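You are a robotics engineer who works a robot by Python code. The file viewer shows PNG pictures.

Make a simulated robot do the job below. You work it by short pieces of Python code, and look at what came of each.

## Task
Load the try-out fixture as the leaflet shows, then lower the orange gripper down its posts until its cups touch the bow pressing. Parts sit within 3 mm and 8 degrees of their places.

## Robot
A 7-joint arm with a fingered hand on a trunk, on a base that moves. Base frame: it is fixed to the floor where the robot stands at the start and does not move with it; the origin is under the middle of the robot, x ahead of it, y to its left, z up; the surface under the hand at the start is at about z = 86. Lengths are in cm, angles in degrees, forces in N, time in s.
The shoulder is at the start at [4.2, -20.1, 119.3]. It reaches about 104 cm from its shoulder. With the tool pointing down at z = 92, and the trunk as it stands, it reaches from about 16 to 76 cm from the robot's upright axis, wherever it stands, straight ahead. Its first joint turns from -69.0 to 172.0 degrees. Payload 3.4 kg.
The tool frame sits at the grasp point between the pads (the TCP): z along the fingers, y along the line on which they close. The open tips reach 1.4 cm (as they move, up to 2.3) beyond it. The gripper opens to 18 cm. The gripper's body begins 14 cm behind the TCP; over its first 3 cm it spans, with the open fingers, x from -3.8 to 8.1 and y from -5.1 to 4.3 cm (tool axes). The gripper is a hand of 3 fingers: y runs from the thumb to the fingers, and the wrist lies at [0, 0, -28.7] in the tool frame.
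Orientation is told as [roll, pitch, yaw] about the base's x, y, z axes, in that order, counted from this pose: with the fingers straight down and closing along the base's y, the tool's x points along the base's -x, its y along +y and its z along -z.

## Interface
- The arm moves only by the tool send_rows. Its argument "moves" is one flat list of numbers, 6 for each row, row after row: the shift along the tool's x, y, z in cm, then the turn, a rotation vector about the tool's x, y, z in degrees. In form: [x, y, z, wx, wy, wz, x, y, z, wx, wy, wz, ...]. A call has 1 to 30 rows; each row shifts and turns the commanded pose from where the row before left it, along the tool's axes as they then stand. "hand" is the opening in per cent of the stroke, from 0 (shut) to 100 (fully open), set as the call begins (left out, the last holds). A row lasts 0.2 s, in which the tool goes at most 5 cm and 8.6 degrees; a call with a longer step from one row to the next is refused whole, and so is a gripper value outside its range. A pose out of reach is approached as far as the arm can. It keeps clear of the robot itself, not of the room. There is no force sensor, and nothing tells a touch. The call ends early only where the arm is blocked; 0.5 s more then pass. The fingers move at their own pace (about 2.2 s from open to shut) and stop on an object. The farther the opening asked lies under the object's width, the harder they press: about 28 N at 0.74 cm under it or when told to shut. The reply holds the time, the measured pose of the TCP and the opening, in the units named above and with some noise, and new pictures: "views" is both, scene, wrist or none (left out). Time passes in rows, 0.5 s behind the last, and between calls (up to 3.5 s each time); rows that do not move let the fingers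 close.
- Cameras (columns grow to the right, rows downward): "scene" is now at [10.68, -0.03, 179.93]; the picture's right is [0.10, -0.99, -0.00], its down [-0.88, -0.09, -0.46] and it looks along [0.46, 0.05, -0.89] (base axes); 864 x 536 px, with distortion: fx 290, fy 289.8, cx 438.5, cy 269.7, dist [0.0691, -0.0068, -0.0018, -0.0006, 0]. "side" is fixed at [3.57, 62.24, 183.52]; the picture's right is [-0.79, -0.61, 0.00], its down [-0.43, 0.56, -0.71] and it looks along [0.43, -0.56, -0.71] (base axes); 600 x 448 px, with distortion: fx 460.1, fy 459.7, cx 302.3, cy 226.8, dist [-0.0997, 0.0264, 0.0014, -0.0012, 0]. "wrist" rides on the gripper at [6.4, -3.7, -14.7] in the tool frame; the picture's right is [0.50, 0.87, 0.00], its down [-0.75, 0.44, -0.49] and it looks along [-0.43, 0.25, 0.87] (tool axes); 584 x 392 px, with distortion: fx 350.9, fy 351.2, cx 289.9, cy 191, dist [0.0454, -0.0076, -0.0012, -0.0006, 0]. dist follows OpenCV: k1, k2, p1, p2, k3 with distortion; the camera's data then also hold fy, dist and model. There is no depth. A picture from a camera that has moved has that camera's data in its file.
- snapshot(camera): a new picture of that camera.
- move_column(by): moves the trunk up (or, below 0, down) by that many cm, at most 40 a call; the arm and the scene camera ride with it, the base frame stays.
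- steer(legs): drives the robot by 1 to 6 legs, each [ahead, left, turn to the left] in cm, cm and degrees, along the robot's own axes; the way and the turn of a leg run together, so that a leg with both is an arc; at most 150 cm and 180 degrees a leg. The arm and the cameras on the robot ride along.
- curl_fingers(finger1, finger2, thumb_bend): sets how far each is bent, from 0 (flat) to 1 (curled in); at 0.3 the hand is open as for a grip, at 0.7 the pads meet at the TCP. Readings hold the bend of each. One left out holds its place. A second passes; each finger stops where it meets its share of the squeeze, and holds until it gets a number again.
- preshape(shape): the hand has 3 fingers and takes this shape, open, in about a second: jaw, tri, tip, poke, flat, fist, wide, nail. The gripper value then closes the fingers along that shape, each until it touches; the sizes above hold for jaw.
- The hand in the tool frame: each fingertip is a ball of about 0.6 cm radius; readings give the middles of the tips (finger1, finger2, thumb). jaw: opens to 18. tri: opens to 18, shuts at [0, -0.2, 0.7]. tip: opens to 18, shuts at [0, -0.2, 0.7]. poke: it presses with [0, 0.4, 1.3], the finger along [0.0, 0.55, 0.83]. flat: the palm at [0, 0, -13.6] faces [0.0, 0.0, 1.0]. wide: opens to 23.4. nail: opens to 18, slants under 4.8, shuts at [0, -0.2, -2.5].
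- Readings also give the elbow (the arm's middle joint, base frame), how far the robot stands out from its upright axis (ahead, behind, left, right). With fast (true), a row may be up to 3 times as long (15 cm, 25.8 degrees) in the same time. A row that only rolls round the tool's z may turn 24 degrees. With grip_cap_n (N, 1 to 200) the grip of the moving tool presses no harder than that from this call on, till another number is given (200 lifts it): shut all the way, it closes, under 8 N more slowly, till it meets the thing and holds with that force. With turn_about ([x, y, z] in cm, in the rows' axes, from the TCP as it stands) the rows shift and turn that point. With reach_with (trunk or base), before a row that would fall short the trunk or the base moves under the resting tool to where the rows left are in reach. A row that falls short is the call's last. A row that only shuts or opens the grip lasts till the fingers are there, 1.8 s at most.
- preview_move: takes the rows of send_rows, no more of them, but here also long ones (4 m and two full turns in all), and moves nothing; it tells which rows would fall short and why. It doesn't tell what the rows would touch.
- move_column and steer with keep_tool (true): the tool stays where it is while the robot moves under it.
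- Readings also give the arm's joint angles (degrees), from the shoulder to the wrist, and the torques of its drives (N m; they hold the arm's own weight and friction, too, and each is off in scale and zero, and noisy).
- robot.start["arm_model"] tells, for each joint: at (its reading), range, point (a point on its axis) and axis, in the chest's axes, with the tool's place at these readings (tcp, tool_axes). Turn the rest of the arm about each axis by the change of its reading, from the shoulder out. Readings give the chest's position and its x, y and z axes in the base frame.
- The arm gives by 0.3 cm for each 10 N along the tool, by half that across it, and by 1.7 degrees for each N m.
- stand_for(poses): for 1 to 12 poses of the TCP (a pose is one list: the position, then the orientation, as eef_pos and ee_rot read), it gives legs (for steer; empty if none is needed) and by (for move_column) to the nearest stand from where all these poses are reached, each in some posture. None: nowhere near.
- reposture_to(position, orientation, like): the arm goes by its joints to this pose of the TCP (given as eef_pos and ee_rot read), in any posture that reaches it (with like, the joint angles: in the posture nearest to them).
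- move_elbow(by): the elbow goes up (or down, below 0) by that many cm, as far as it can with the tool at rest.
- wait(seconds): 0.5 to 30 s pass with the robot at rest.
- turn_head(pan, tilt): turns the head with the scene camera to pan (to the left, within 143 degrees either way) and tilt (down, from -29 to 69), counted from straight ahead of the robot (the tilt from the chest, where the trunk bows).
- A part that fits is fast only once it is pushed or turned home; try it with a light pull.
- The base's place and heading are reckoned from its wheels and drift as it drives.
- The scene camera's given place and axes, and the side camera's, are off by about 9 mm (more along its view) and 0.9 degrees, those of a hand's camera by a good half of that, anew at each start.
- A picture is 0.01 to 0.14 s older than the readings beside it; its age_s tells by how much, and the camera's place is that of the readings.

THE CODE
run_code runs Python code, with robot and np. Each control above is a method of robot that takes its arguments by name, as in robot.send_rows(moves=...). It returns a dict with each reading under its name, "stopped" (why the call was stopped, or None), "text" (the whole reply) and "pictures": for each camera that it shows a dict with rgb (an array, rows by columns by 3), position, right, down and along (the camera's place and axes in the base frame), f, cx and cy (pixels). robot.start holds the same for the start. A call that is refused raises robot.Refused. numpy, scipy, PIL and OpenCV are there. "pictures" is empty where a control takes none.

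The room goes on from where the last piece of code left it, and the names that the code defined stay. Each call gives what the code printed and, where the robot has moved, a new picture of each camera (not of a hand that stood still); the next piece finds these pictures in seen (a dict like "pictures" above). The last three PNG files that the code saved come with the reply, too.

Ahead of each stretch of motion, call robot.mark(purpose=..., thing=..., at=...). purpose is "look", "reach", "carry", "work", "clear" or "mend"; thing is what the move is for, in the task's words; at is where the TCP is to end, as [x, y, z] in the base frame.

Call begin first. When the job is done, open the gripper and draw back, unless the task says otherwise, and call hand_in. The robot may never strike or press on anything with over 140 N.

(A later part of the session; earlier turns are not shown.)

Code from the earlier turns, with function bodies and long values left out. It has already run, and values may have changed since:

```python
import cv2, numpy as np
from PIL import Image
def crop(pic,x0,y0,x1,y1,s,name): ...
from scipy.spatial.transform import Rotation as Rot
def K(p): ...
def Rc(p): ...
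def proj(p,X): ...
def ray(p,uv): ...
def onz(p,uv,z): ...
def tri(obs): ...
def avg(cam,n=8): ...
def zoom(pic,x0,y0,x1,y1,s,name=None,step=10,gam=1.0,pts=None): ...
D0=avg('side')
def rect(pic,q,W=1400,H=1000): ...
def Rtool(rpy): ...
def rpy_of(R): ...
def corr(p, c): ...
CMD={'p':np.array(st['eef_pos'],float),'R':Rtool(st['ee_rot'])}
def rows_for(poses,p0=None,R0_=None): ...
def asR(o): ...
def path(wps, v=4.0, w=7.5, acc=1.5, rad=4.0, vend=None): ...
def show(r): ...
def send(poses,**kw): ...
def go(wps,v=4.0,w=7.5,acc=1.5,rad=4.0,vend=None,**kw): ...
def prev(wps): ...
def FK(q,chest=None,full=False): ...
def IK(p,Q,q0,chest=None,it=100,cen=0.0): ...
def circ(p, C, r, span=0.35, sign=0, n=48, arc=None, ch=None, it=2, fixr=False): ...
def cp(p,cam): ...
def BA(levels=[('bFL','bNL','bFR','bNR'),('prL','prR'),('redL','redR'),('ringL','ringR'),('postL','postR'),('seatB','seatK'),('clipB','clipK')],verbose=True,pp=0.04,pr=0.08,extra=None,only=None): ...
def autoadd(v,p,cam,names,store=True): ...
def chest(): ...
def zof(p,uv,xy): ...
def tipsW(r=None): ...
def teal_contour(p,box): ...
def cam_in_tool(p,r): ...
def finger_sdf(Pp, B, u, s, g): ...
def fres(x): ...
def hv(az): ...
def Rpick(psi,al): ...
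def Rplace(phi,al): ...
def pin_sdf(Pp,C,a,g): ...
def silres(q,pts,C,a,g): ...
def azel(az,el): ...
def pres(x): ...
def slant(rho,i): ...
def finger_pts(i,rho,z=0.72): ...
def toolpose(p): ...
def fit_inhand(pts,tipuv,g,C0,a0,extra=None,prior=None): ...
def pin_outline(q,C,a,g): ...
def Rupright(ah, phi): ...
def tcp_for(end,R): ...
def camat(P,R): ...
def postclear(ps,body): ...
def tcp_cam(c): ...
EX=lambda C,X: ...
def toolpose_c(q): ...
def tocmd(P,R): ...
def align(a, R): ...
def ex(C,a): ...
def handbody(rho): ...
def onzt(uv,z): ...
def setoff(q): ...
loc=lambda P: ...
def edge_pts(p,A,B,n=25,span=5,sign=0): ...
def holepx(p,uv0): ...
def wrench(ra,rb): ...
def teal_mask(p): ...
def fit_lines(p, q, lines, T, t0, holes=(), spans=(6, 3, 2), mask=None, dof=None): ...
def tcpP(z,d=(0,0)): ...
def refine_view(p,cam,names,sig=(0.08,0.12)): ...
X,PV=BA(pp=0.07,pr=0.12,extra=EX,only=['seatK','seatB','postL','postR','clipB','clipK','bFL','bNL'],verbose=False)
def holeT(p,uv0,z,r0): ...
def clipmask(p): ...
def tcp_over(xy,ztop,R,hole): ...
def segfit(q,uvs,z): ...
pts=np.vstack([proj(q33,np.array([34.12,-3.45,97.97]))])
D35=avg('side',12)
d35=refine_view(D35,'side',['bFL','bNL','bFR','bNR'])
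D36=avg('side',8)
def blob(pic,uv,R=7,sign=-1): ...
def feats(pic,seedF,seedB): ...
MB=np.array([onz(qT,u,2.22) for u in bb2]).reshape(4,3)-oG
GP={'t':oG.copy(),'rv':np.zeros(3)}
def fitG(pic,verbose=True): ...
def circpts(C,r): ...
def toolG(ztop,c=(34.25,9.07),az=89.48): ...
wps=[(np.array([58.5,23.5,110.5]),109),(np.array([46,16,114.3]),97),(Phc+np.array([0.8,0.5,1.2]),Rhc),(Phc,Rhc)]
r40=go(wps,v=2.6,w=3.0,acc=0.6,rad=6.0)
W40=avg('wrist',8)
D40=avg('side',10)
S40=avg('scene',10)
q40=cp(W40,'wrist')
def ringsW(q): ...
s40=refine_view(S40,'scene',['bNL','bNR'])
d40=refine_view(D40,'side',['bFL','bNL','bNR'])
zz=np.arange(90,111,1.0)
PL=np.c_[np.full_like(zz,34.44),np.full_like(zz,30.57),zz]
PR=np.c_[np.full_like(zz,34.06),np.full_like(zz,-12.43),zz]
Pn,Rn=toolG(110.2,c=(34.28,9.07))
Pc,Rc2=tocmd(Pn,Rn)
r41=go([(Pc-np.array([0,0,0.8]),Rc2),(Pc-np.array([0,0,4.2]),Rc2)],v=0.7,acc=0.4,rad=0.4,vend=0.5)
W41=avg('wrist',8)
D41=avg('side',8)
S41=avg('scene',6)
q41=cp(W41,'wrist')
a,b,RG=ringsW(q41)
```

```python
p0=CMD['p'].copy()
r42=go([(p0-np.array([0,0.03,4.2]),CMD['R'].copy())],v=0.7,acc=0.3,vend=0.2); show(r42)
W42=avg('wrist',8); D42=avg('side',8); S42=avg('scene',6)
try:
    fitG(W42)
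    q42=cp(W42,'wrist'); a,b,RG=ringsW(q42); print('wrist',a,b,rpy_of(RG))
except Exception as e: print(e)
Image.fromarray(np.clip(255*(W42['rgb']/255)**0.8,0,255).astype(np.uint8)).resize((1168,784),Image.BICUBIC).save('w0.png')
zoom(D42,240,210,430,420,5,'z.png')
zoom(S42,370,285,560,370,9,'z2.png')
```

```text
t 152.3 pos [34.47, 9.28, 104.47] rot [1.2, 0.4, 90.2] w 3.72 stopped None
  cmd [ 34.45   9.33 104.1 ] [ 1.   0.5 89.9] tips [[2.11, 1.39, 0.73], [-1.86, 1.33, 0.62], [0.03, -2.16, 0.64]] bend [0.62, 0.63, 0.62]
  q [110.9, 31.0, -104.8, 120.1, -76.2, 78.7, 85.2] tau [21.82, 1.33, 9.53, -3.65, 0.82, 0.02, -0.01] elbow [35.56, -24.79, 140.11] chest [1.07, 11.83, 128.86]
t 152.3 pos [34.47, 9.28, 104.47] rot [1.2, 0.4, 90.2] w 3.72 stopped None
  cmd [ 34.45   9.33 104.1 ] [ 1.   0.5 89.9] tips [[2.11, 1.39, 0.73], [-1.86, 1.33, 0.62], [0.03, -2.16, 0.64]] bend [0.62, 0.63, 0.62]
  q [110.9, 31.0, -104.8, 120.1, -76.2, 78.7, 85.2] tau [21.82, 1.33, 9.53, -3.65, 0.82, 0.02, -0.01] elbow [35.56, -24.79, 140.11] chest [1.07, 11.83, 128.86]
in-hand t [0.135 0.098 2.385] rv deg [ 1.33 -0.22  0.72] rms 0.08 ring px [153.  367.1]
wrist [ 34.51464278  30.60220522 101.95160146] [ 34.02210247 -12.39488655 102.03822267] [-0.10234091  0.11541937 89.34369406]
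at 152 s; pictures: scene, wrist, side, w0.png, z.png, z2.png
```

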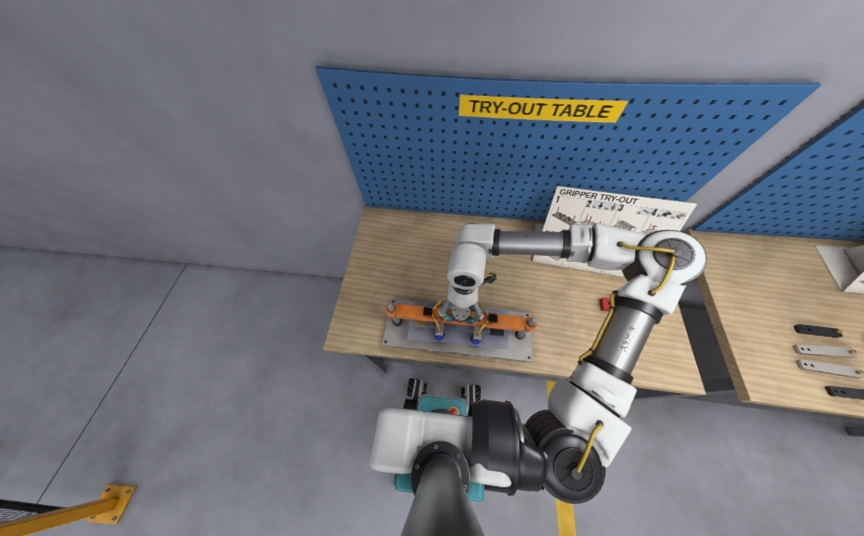

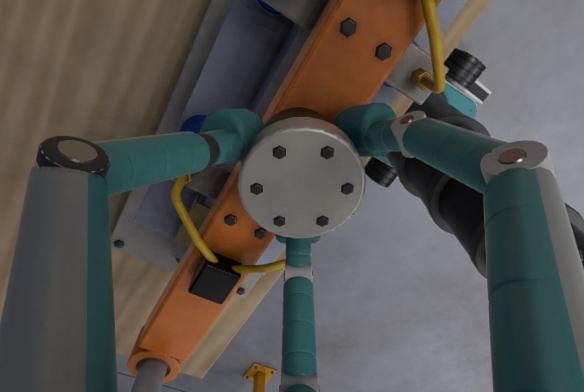

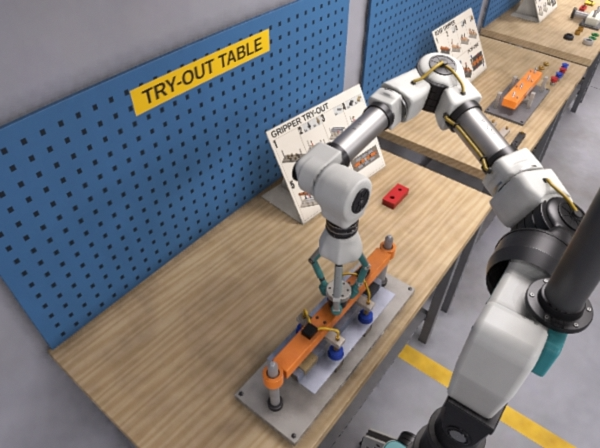

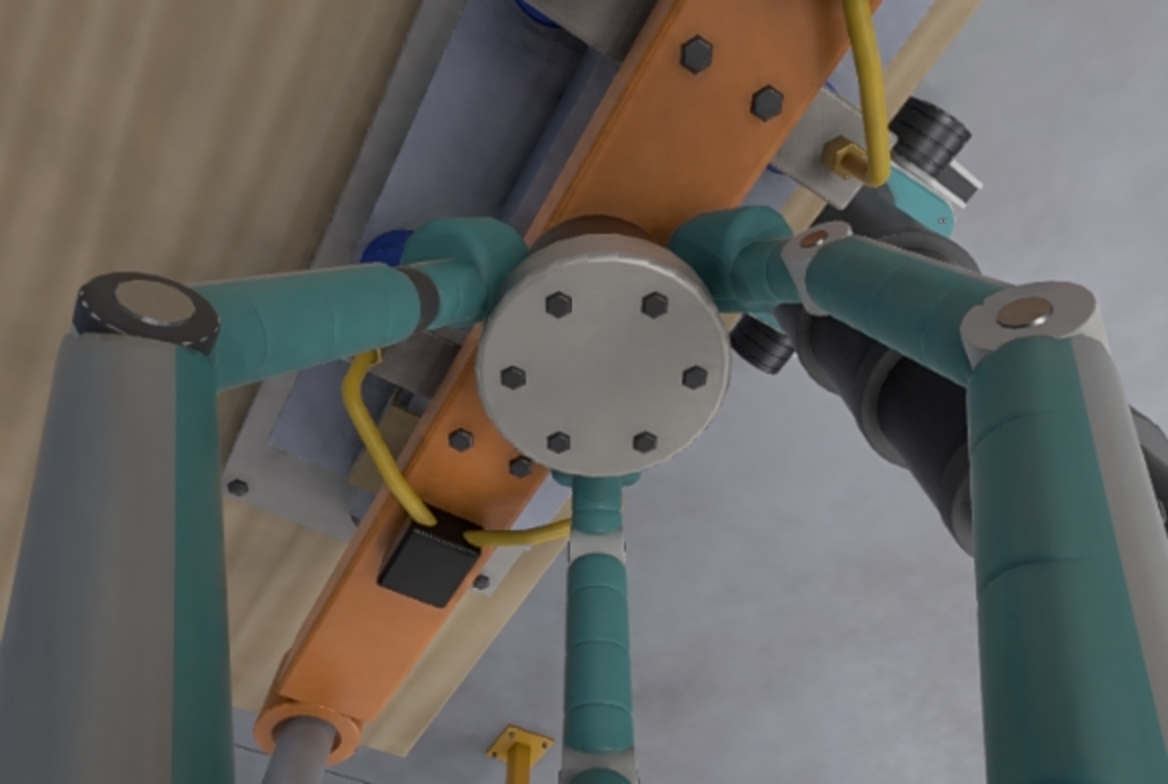

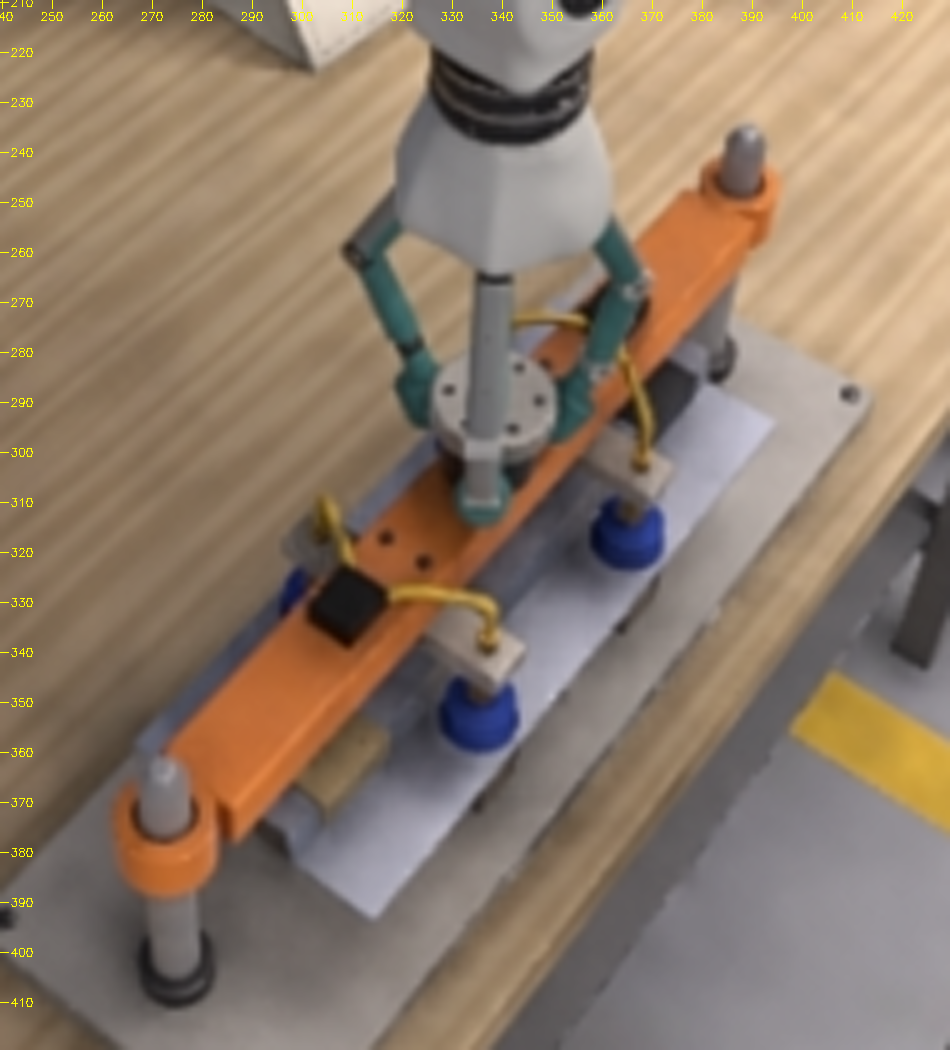

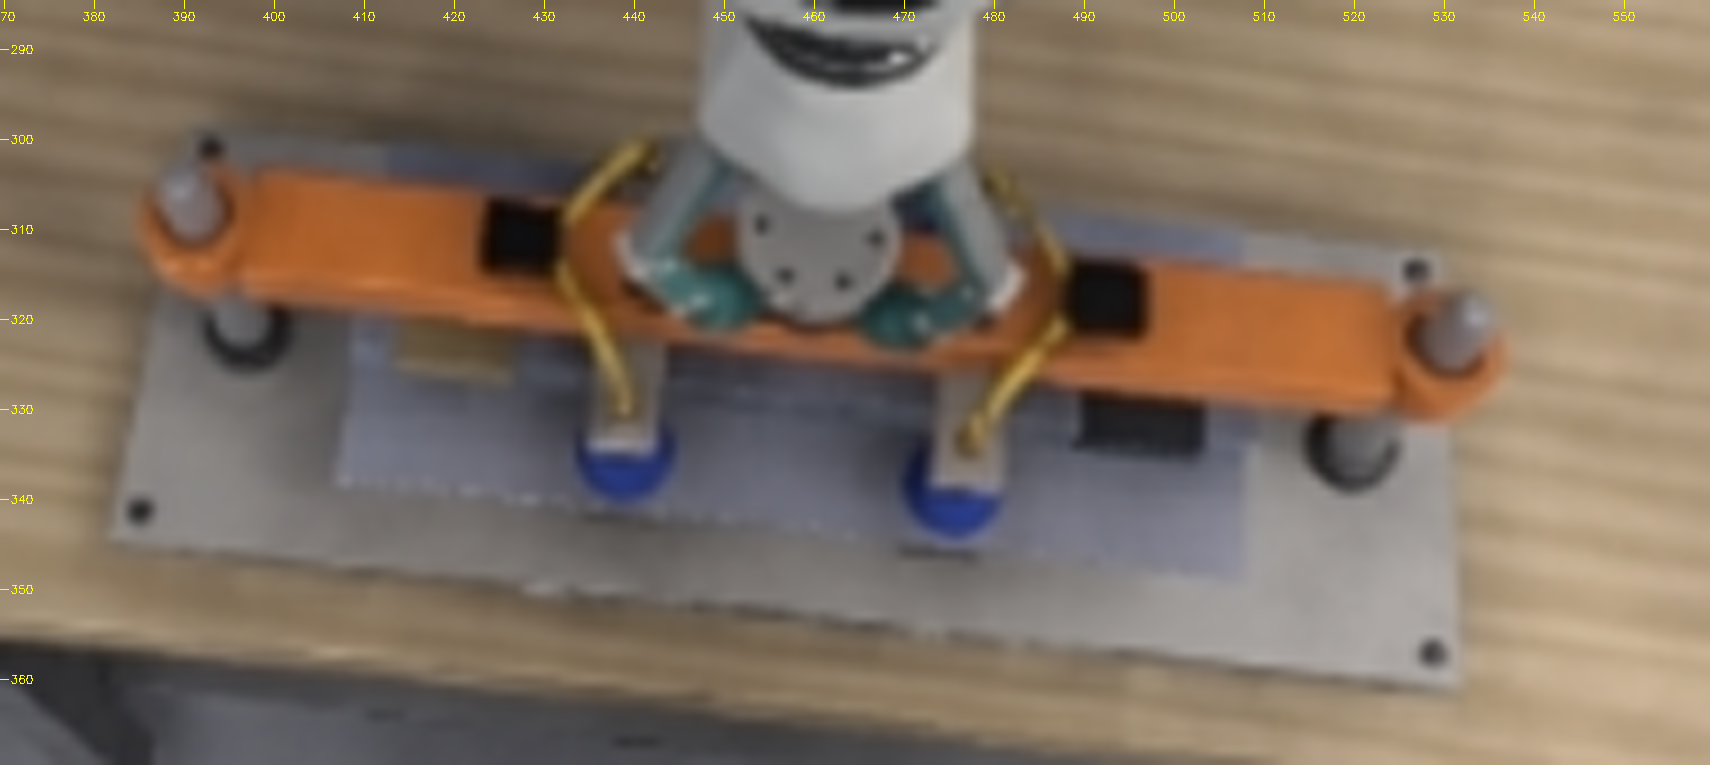

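```python
p0=CMD['p'].copy()
robot.mark(purpose='clear',thing='orange gripper',at=list(np.round(p0+np.array([0,0,17]),1)))
r=robot.send_rows(moves=[0]*6,hand=43); show(r)
tp=np.array(r['fingertips'] if 'fingertips' in r else [[0,0,0]]) if False else None
Wq=avg('wrist',4)
Image.fromarray(np.clip(255*(Wq['rgb']/255)**0.8,0,255).astype(np.uint8)).resize((1168,784),Image.BICUBIC).save('w0.png')
```

```text
t 154.4 pos [34.59, 9.35, 104.16] rot [1.3, 0.5, 90.1] w 7.68 stopped None
  cmd [ 34.45   9.33 104.1 ] [ 1.   0.5 89.9] tips [[3.91, 2.29, 0.67], [-3.96, 2.27, 0.71], [0.0, -4.52, 0.66]] bend [0.53, 0.53, 0.53]
  q [110.5, 30.9, -104.9, 119.8, -76.4, 78.6, 85.1] tau [19.61, 0.02, 7.83, -2.79, 0.66, 0.1, -0.07] elbow [35.64, -25.13, 139.88] chest [0.99, 11.73, 128.81]
at 154 s; pictures: scene, wrist, side, w0.png
```

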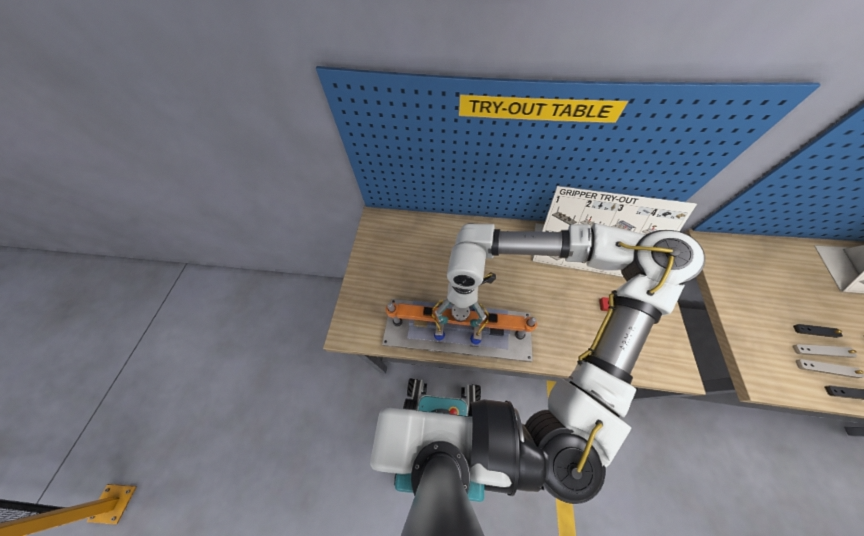

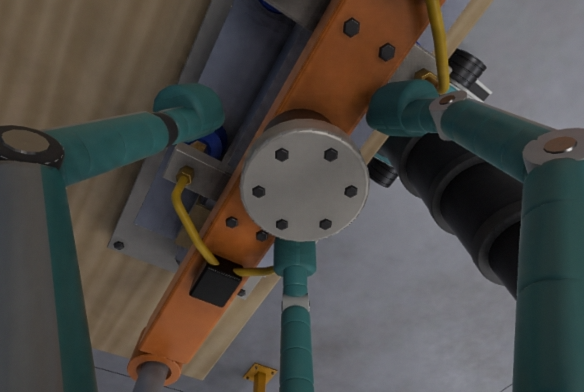

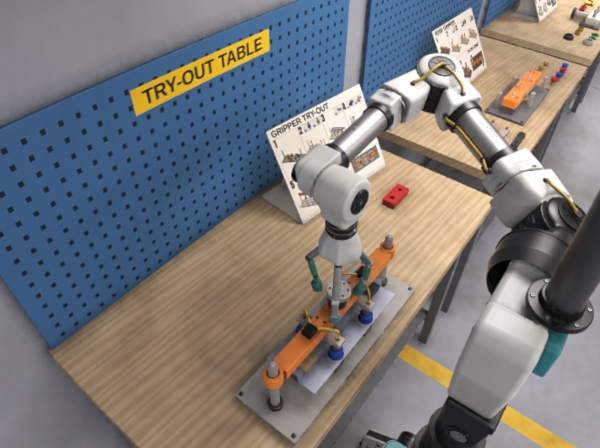

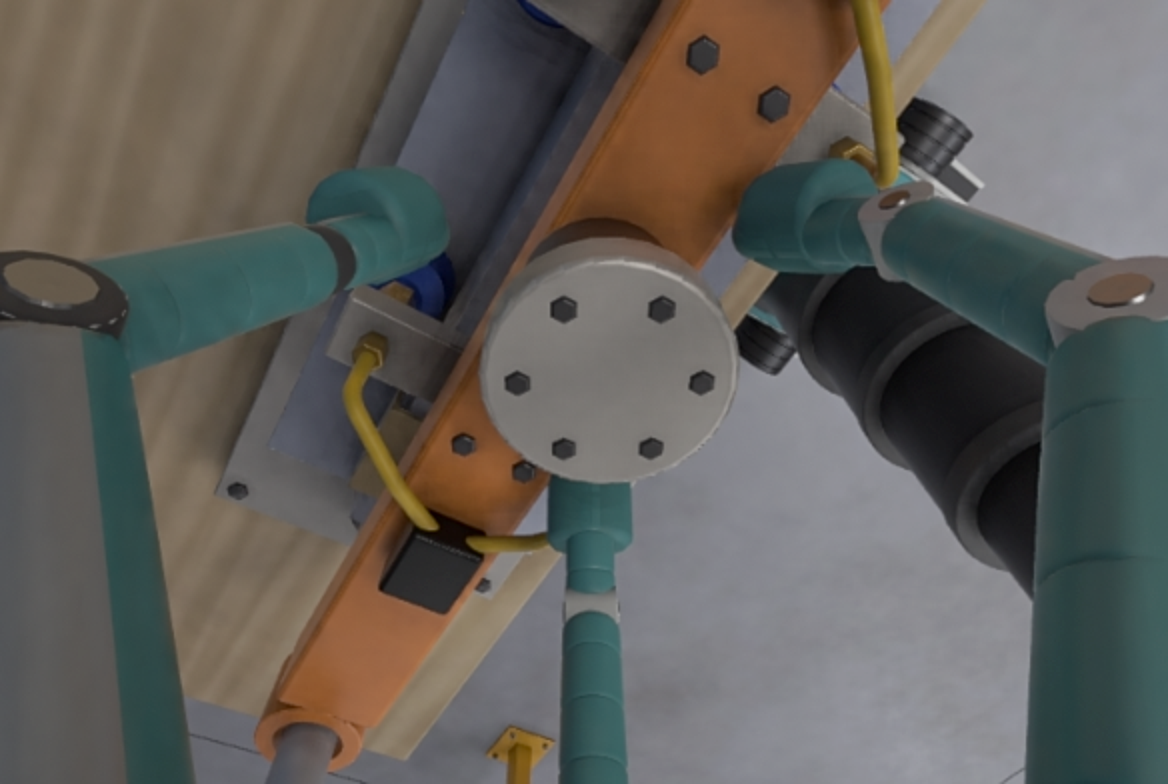

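```python
r43=go([(p0+np.array([0,0,18]),CMD['R'].copy())],v=3.0,acc=1.0); show(r43)
W43=avg('wrist',8); D43=avg('side',10); S43=avg('scene',10)
Image.fromarray(np.clip(255*(W43['rgb']/255)**0.8,0,255).astype(np.uint8)).resize((1752,1176),Image.BICUBIC).save('w0.png')
zoom(D43,230,220,430,445,5,'z.png')
zoom(S43,370,285,560,370,9,'z2.png')
d43=refine_view(D43,'side',['bFL','bNL','bNR']); s43=refine_view(S43,'scene',['bFL','bNL','bFR','bNR']); q43=cp(W43,'wrist')
Mb=[np.array([34.25,9.07,102.0])+asR(89.48)@m for m in MB]
for i,m in enumerate(Mb):
    o=[]
    for q,pic,R_ in ((d43,D43,3),(q43,W43,4)):
        u=proj(q,m)[0]
        o.append((q,blob(pic,u,R=R_)))
    print(i,m.round(2),tri(o))
```

```text
t 156.5 pos [34.31, 9.26, 122.19] rot [1.1, 0.4, 90.2] w 7.68 stopped None
  cmd [ 34.45   9.33 122.1 ] [ 1.   0.5 89.9] tips [[3.91, 2.29, 0.67], [-3.96, 2.27, 0.71], [0.0, -4.52, 0.66]] bend [0.53, 0.53, 0.53]
  q [124.4, 31.7, -94.5, 110.7, -57.9, 93.2, 78.5] tau [19.19, -0.62, 7.27, -5.41, 0.68, 0.14, -0.06] elbow [31.61, -25.28, 147.59] chest [0.81, 11.7, 129.03]
t 156.5 pos [34.31, 9.26, 122.19] rot [1.1, 0.4, 90.2] w 7.68 stopped None
  cmd [ 34.45   9.33 122.1 ] [ 1.   0.5 89.9] tips [[3.91, 2.29, 0.67], [-3.96, 2.27, 0.71], [0.0, -4.52, 0.66]] bend [0.53, 0.53, 0.53]
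  q [124.4, 31.7, -94.5, 110.7, -57.9, 93.2, 78.5] tau [19.19, -0.62, 7.27, -5.41, 0.68, 0.14, -0.06] elbow [31.61, -25.28, 147.59] chest [0.81, 11.7, 129.03]
side ['bFL', 'bNL', 'bNR'] [-0.01 -0.01 -0.    0.02 -0.02  0.04] rms 0.34
scene ['bFL', 'bNL', 'bFR', 'bNR'] [ 0.    0.01 -0.01 -0.04  0.03  0.03] rms 0.85
0 [ 35.33  15.06 102.08] (array([ 35.34253827,  15.08216422, 102.19319627]), [array([-0.2, -0. ]), array([0.3, 0. ])])
1 [ 33.35  15.1  102.08] (array([ 33.34624062,  15.11492677, 102.17269675]), [array([-0.2, -0. ]), array([ 0.3, -0. ])])
2 [ 35.2    3.06 102.08] (array([ 35.21442243,   3.1480569 , 102.23975638]), [array([-0.2,  0. ]), array([ 0.5, -0. ])])
3 [ 33.2    3.08 102.08] (array([ 33.19854639,   3.1369861 , 102.14967613]), [array([-0.2,  0. ]), array([ 0.6, -0.1])])
at 157 s; pictures: scene, wrist, side, w0.png, z.png, z2.png
```

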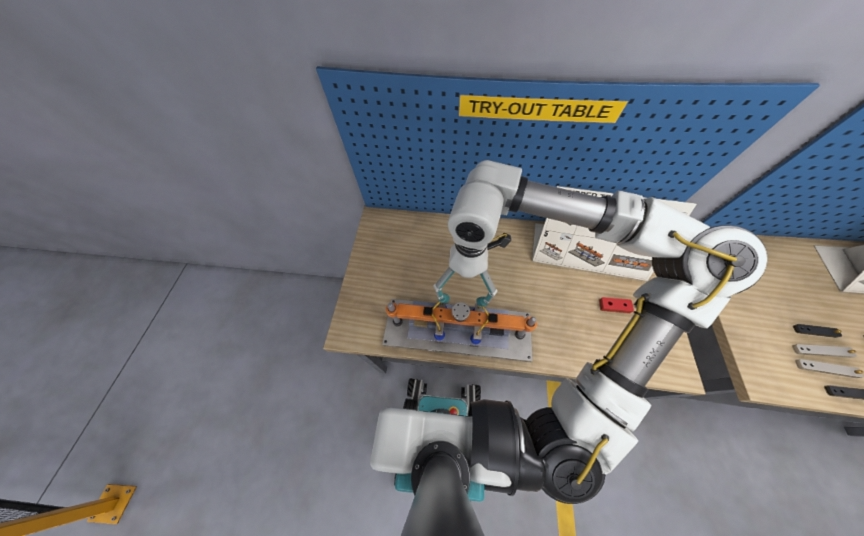

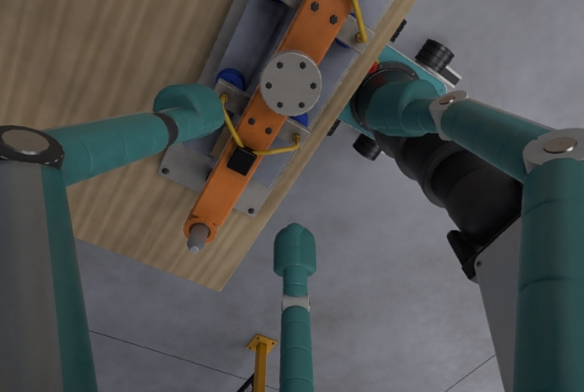

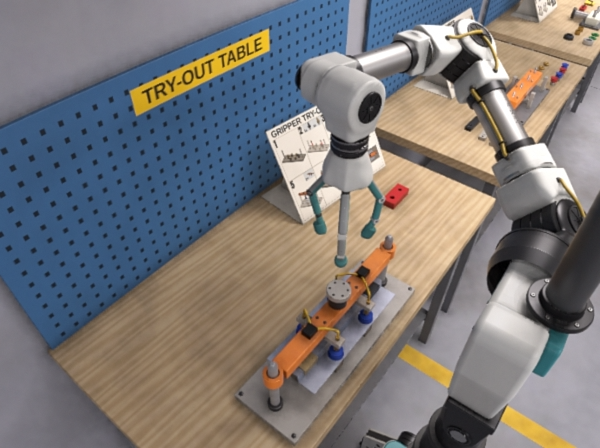

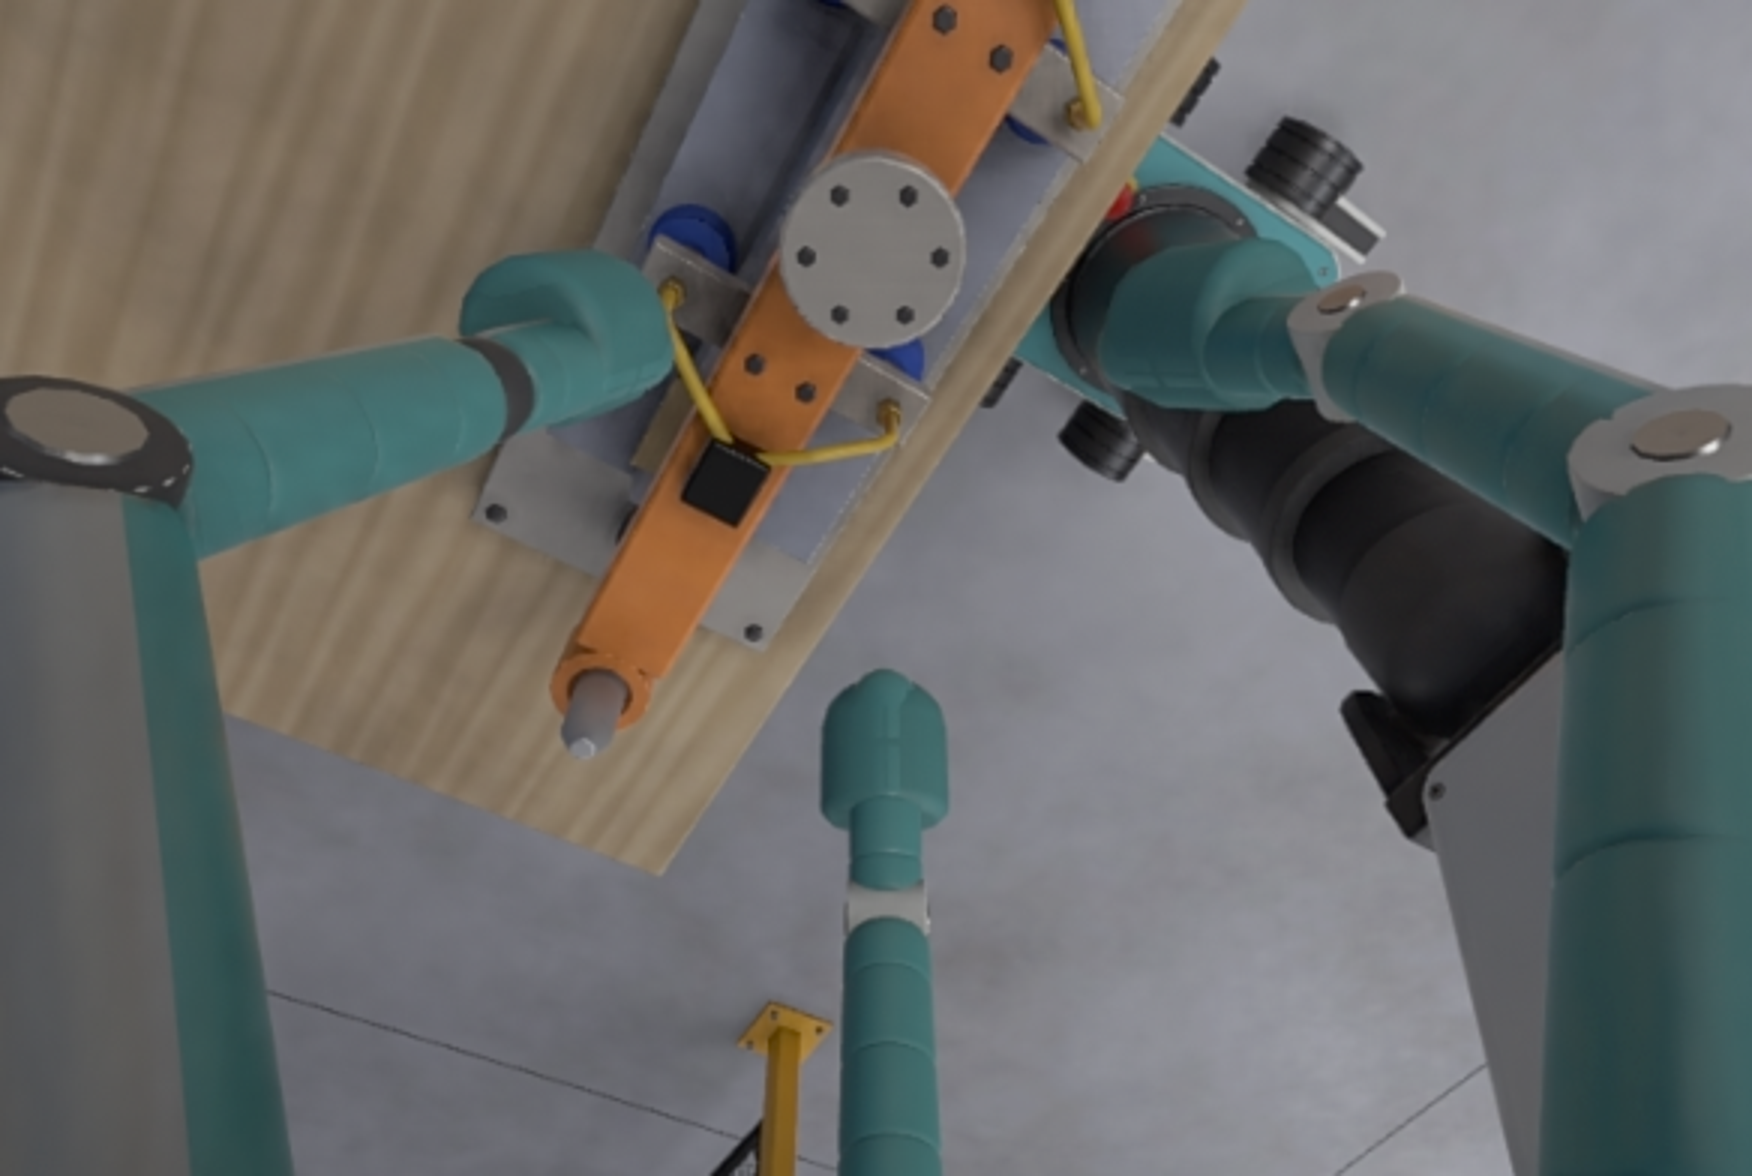

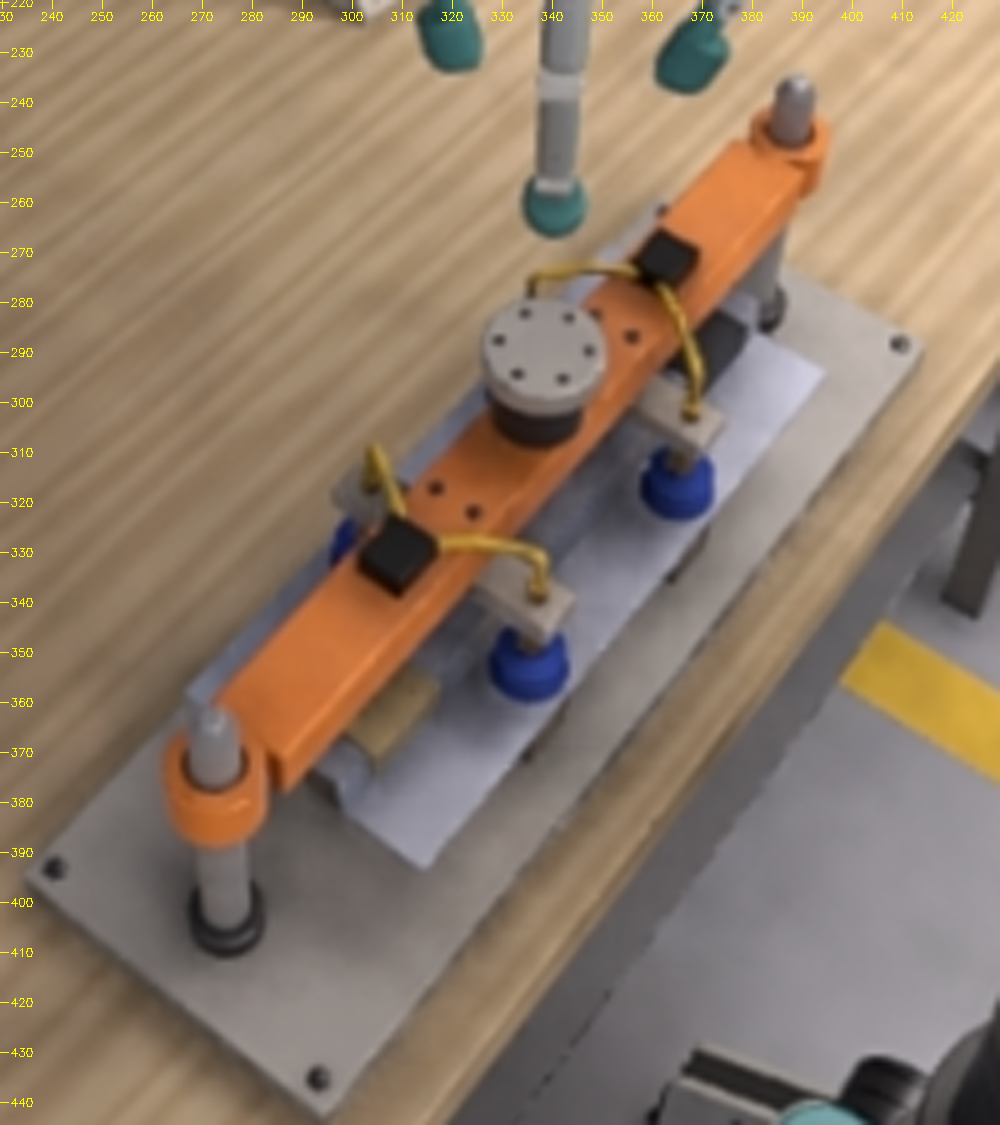

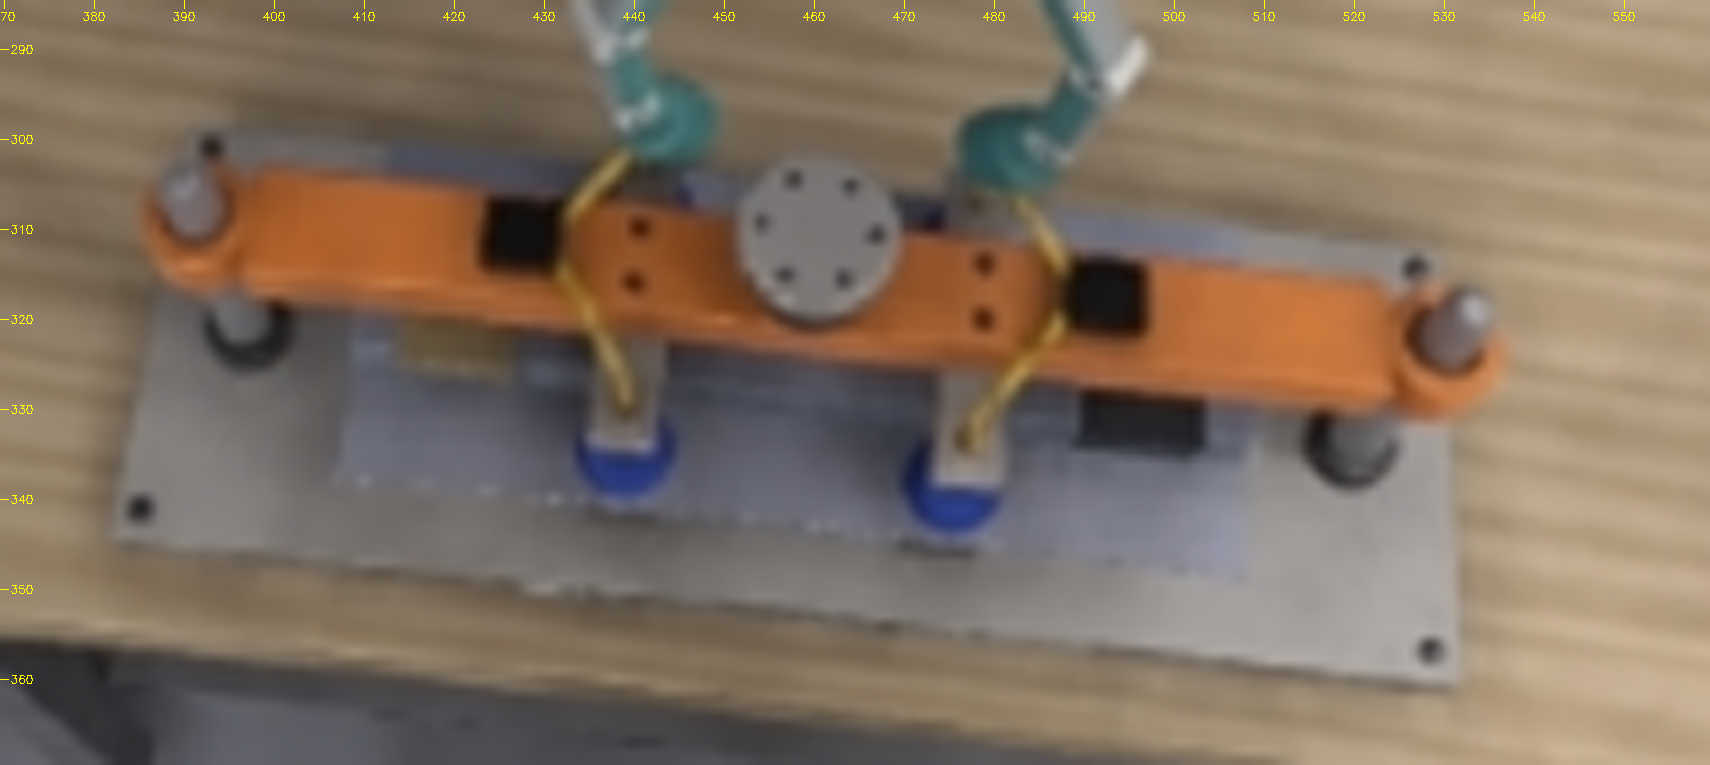

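```python
a=D36['rgb'].astype(float); b=D43['rgb'].astype(float)
def shift(a,b,x0,y0,x1,y1):
    A=cv2.cvtColor(a[y0:y1,x0:x1].astype(np.float32),cv2.COLOR_RGB2GRAY); B=cv2.cvtColor(b[y0:y1,x0:x1].astype(np.float32),cv2.COLOR_RGB2GRAY)
    w=np.eye(2,3,dtype=np.float32)
    cc,w=cv2.findTransformECC(A,B,w,cv2.MOTION_TRANSLATION,(3,100,1e-5),None,1)
    return round(cc,3),w[:,2].round(2)
print('pressing near-left corner',shift(a,b,305,383,325,398))
print('pressing near-right corner',shift(a,b,386,286,400,302))
print('brass saddle edge',shift(a,b,302,360,318,376))
print('black saddle edge',shift(a,b,373,284,383,295))
print('red block vs start',shift(D0['rgb'].astype(float),b,388,183,412,205))
pts=[]
for sx in (6,-6):
    c=np.array([34.27,9.11,93.25])+asR(89.48)@np.array([sx,4.4,0]); pts.append(proj(d43,circpts(c,1.65)[::10]))
zoom(D43,315,300,385,370,14,'z.png',step=5,pts=np.vstack(pts))
```

```text
pressing near-left corner (0.984, array([-0.04, -0.09], dtype=float32))
pressing near-right corner (0.799, array([-0.17,  0.01], dtype=float32))
Traceback (most recent call last):
  File "code110", line 9, in <module>
    print('brass saddle edge',shift(a,b,302,360,318,376))
                              ~~~~~^^^^^^^^^^^^^^^^^^^^^
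  File "code110", line 5, in shift
    cc,w=cv2.findTransformECC(A,B,w,cv2.MOTION_TRANSLATION,(3,100,1e-5),None,1)
         ~~~~~~~~~~~~~~~~~~~~^^^^^^^^^^^^^^^^^^^^^^^^^^^^^^^^^^^^^^^^^^^^^^^^^^
cv2.error: OpenCV(4.12.0) /io/opencv/modules/video/src/ecc.cpp:589: error: (-7:Iterations do not converge) The algorithm stopped before its convergence. The correlation is going to be minimized. Images may be uncorrelated or non-overlapped in function 'findTransformECC'
at 157 s; pictures: none, as the robot has not moved
```

```python
def cr(p,x0,y0,x1,y1,s=12): return np.array(Image.fromarray(np.clip(p['rgb'][y0:y1,x0:x1],0,255).astype(np.uint8)).resize(((x1-x0)*s,(y1-y0)*s),Image.BICUBIC))
row=lambda p:np.hstack([cr(p,285,345,325,385),cr(p,350,270,390,310),cr(p if p is D43 else D0,376,175,416,215)])
Image.fromarray(np.vstack([row(D36),row(D43)])).save('c.png')
pts=[]
for sx in (6,-6):
    c=np.array([34.27,9.11,93.25])+asR(89.48)@np.array([sx,4.4,0]); pts.append(proj(d43,circpts(c,1.65)[::10]))
zoom(D43,315,300,385,370,14,'z.png',step=5,pts=np.vstack(pts))
pts=[]
for sx in (6,-6):
    c=np.array([59.33,23.9,86.15])+asR(110.55)@np.array([sx,4.4,0]); pts.append(proj(d35,circpts(c,1.65)[::10]))
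zoom(D35,195,295,265,365,14,'z2.png',step=5,pts=np.vstack(pts))
```

```text
at 157 s; pictures: c.png, z.png, z2.png
```

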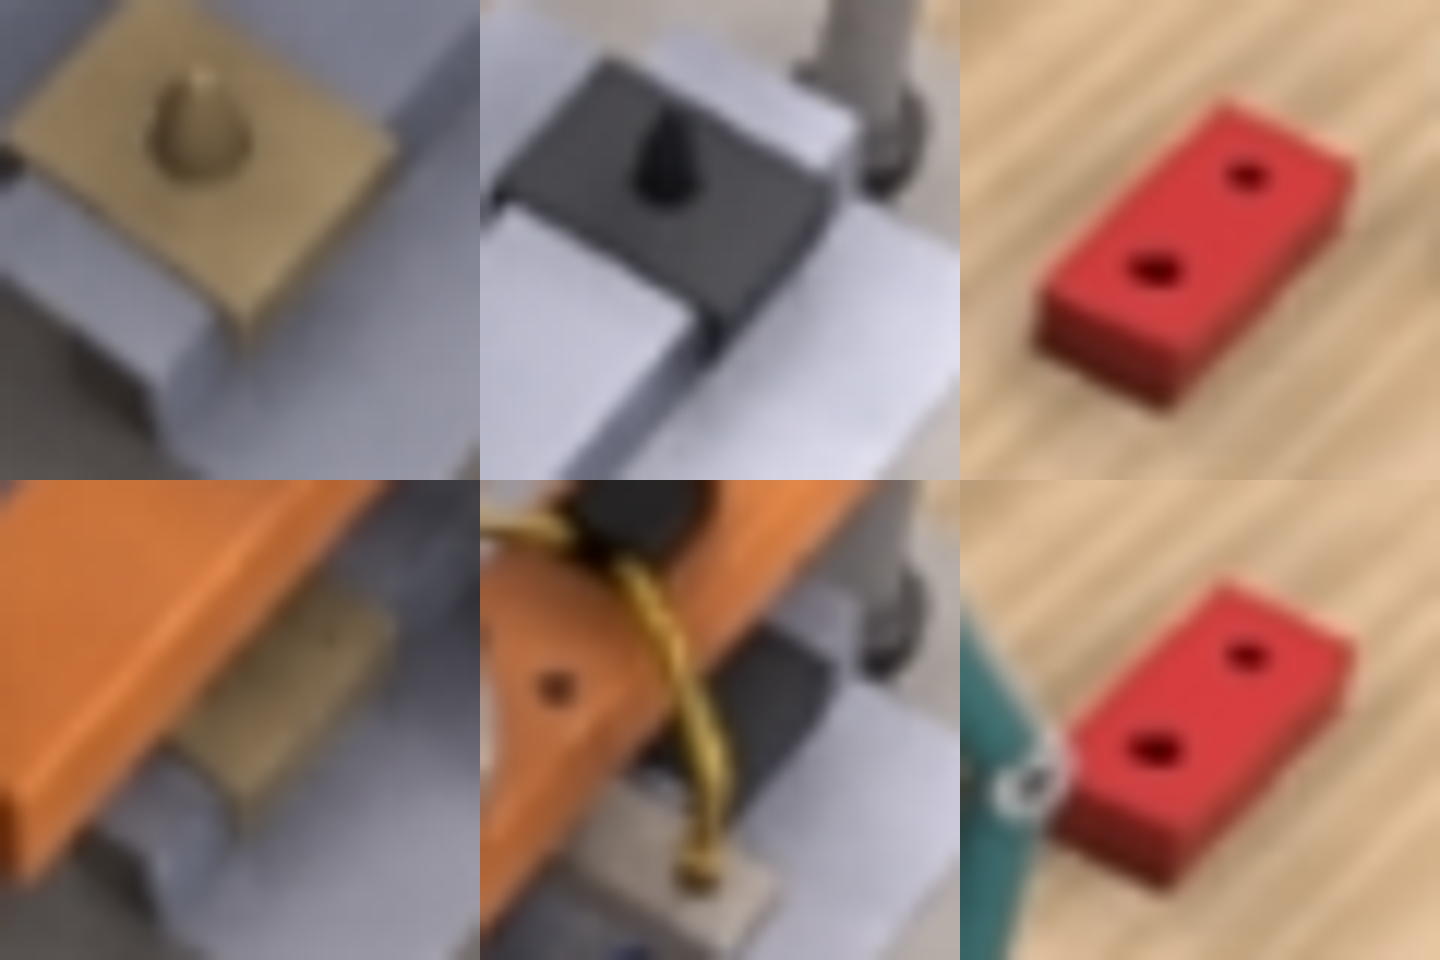

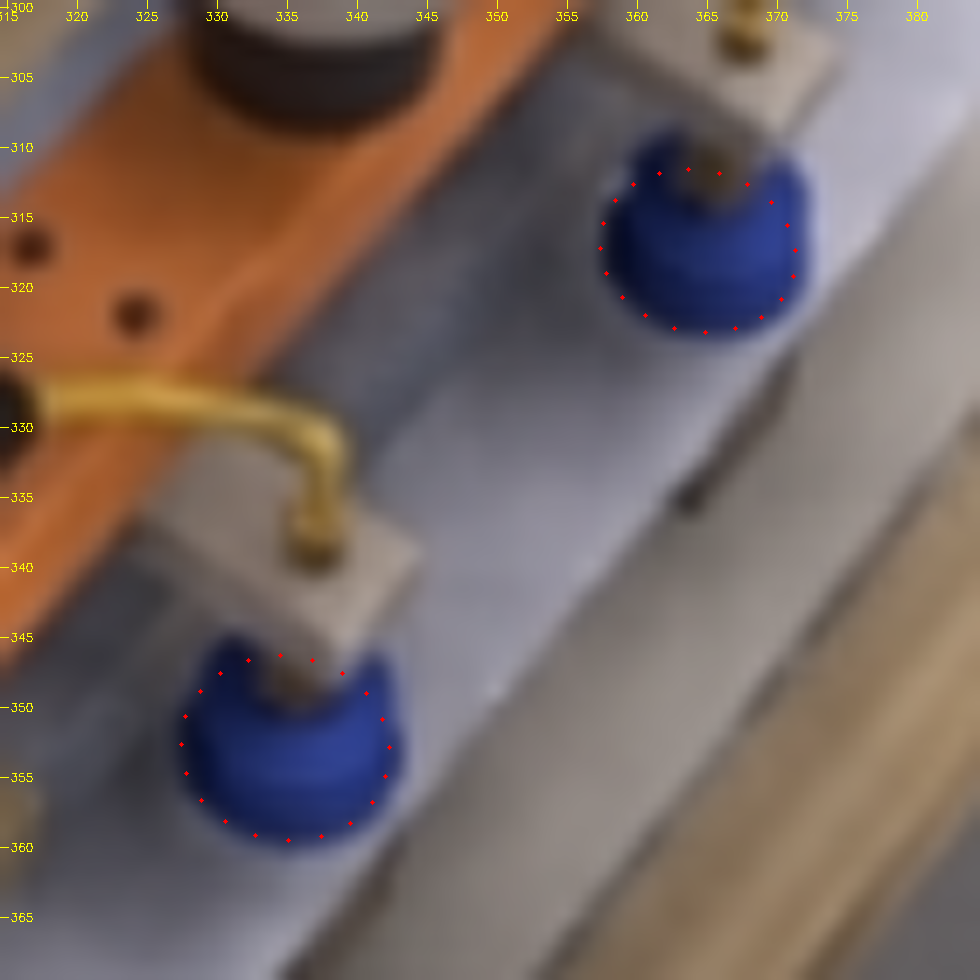

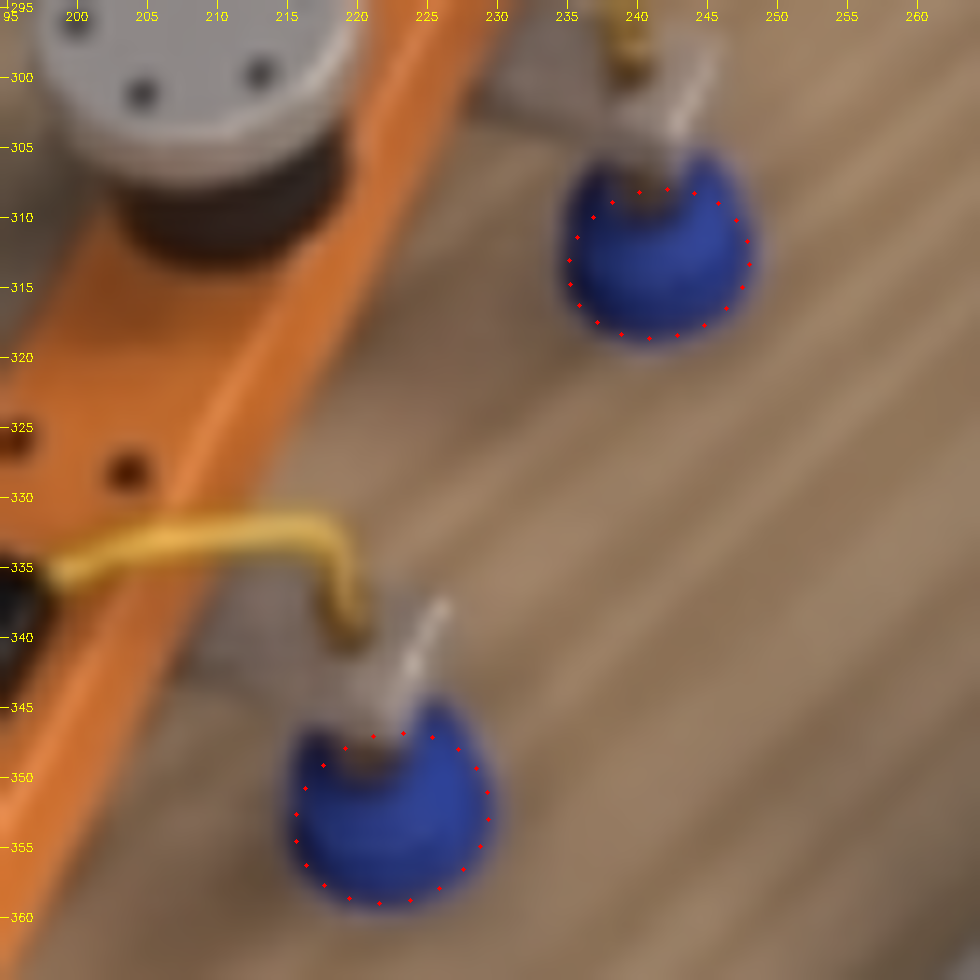

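Request:
hand_in()

```text
Handed in.
```

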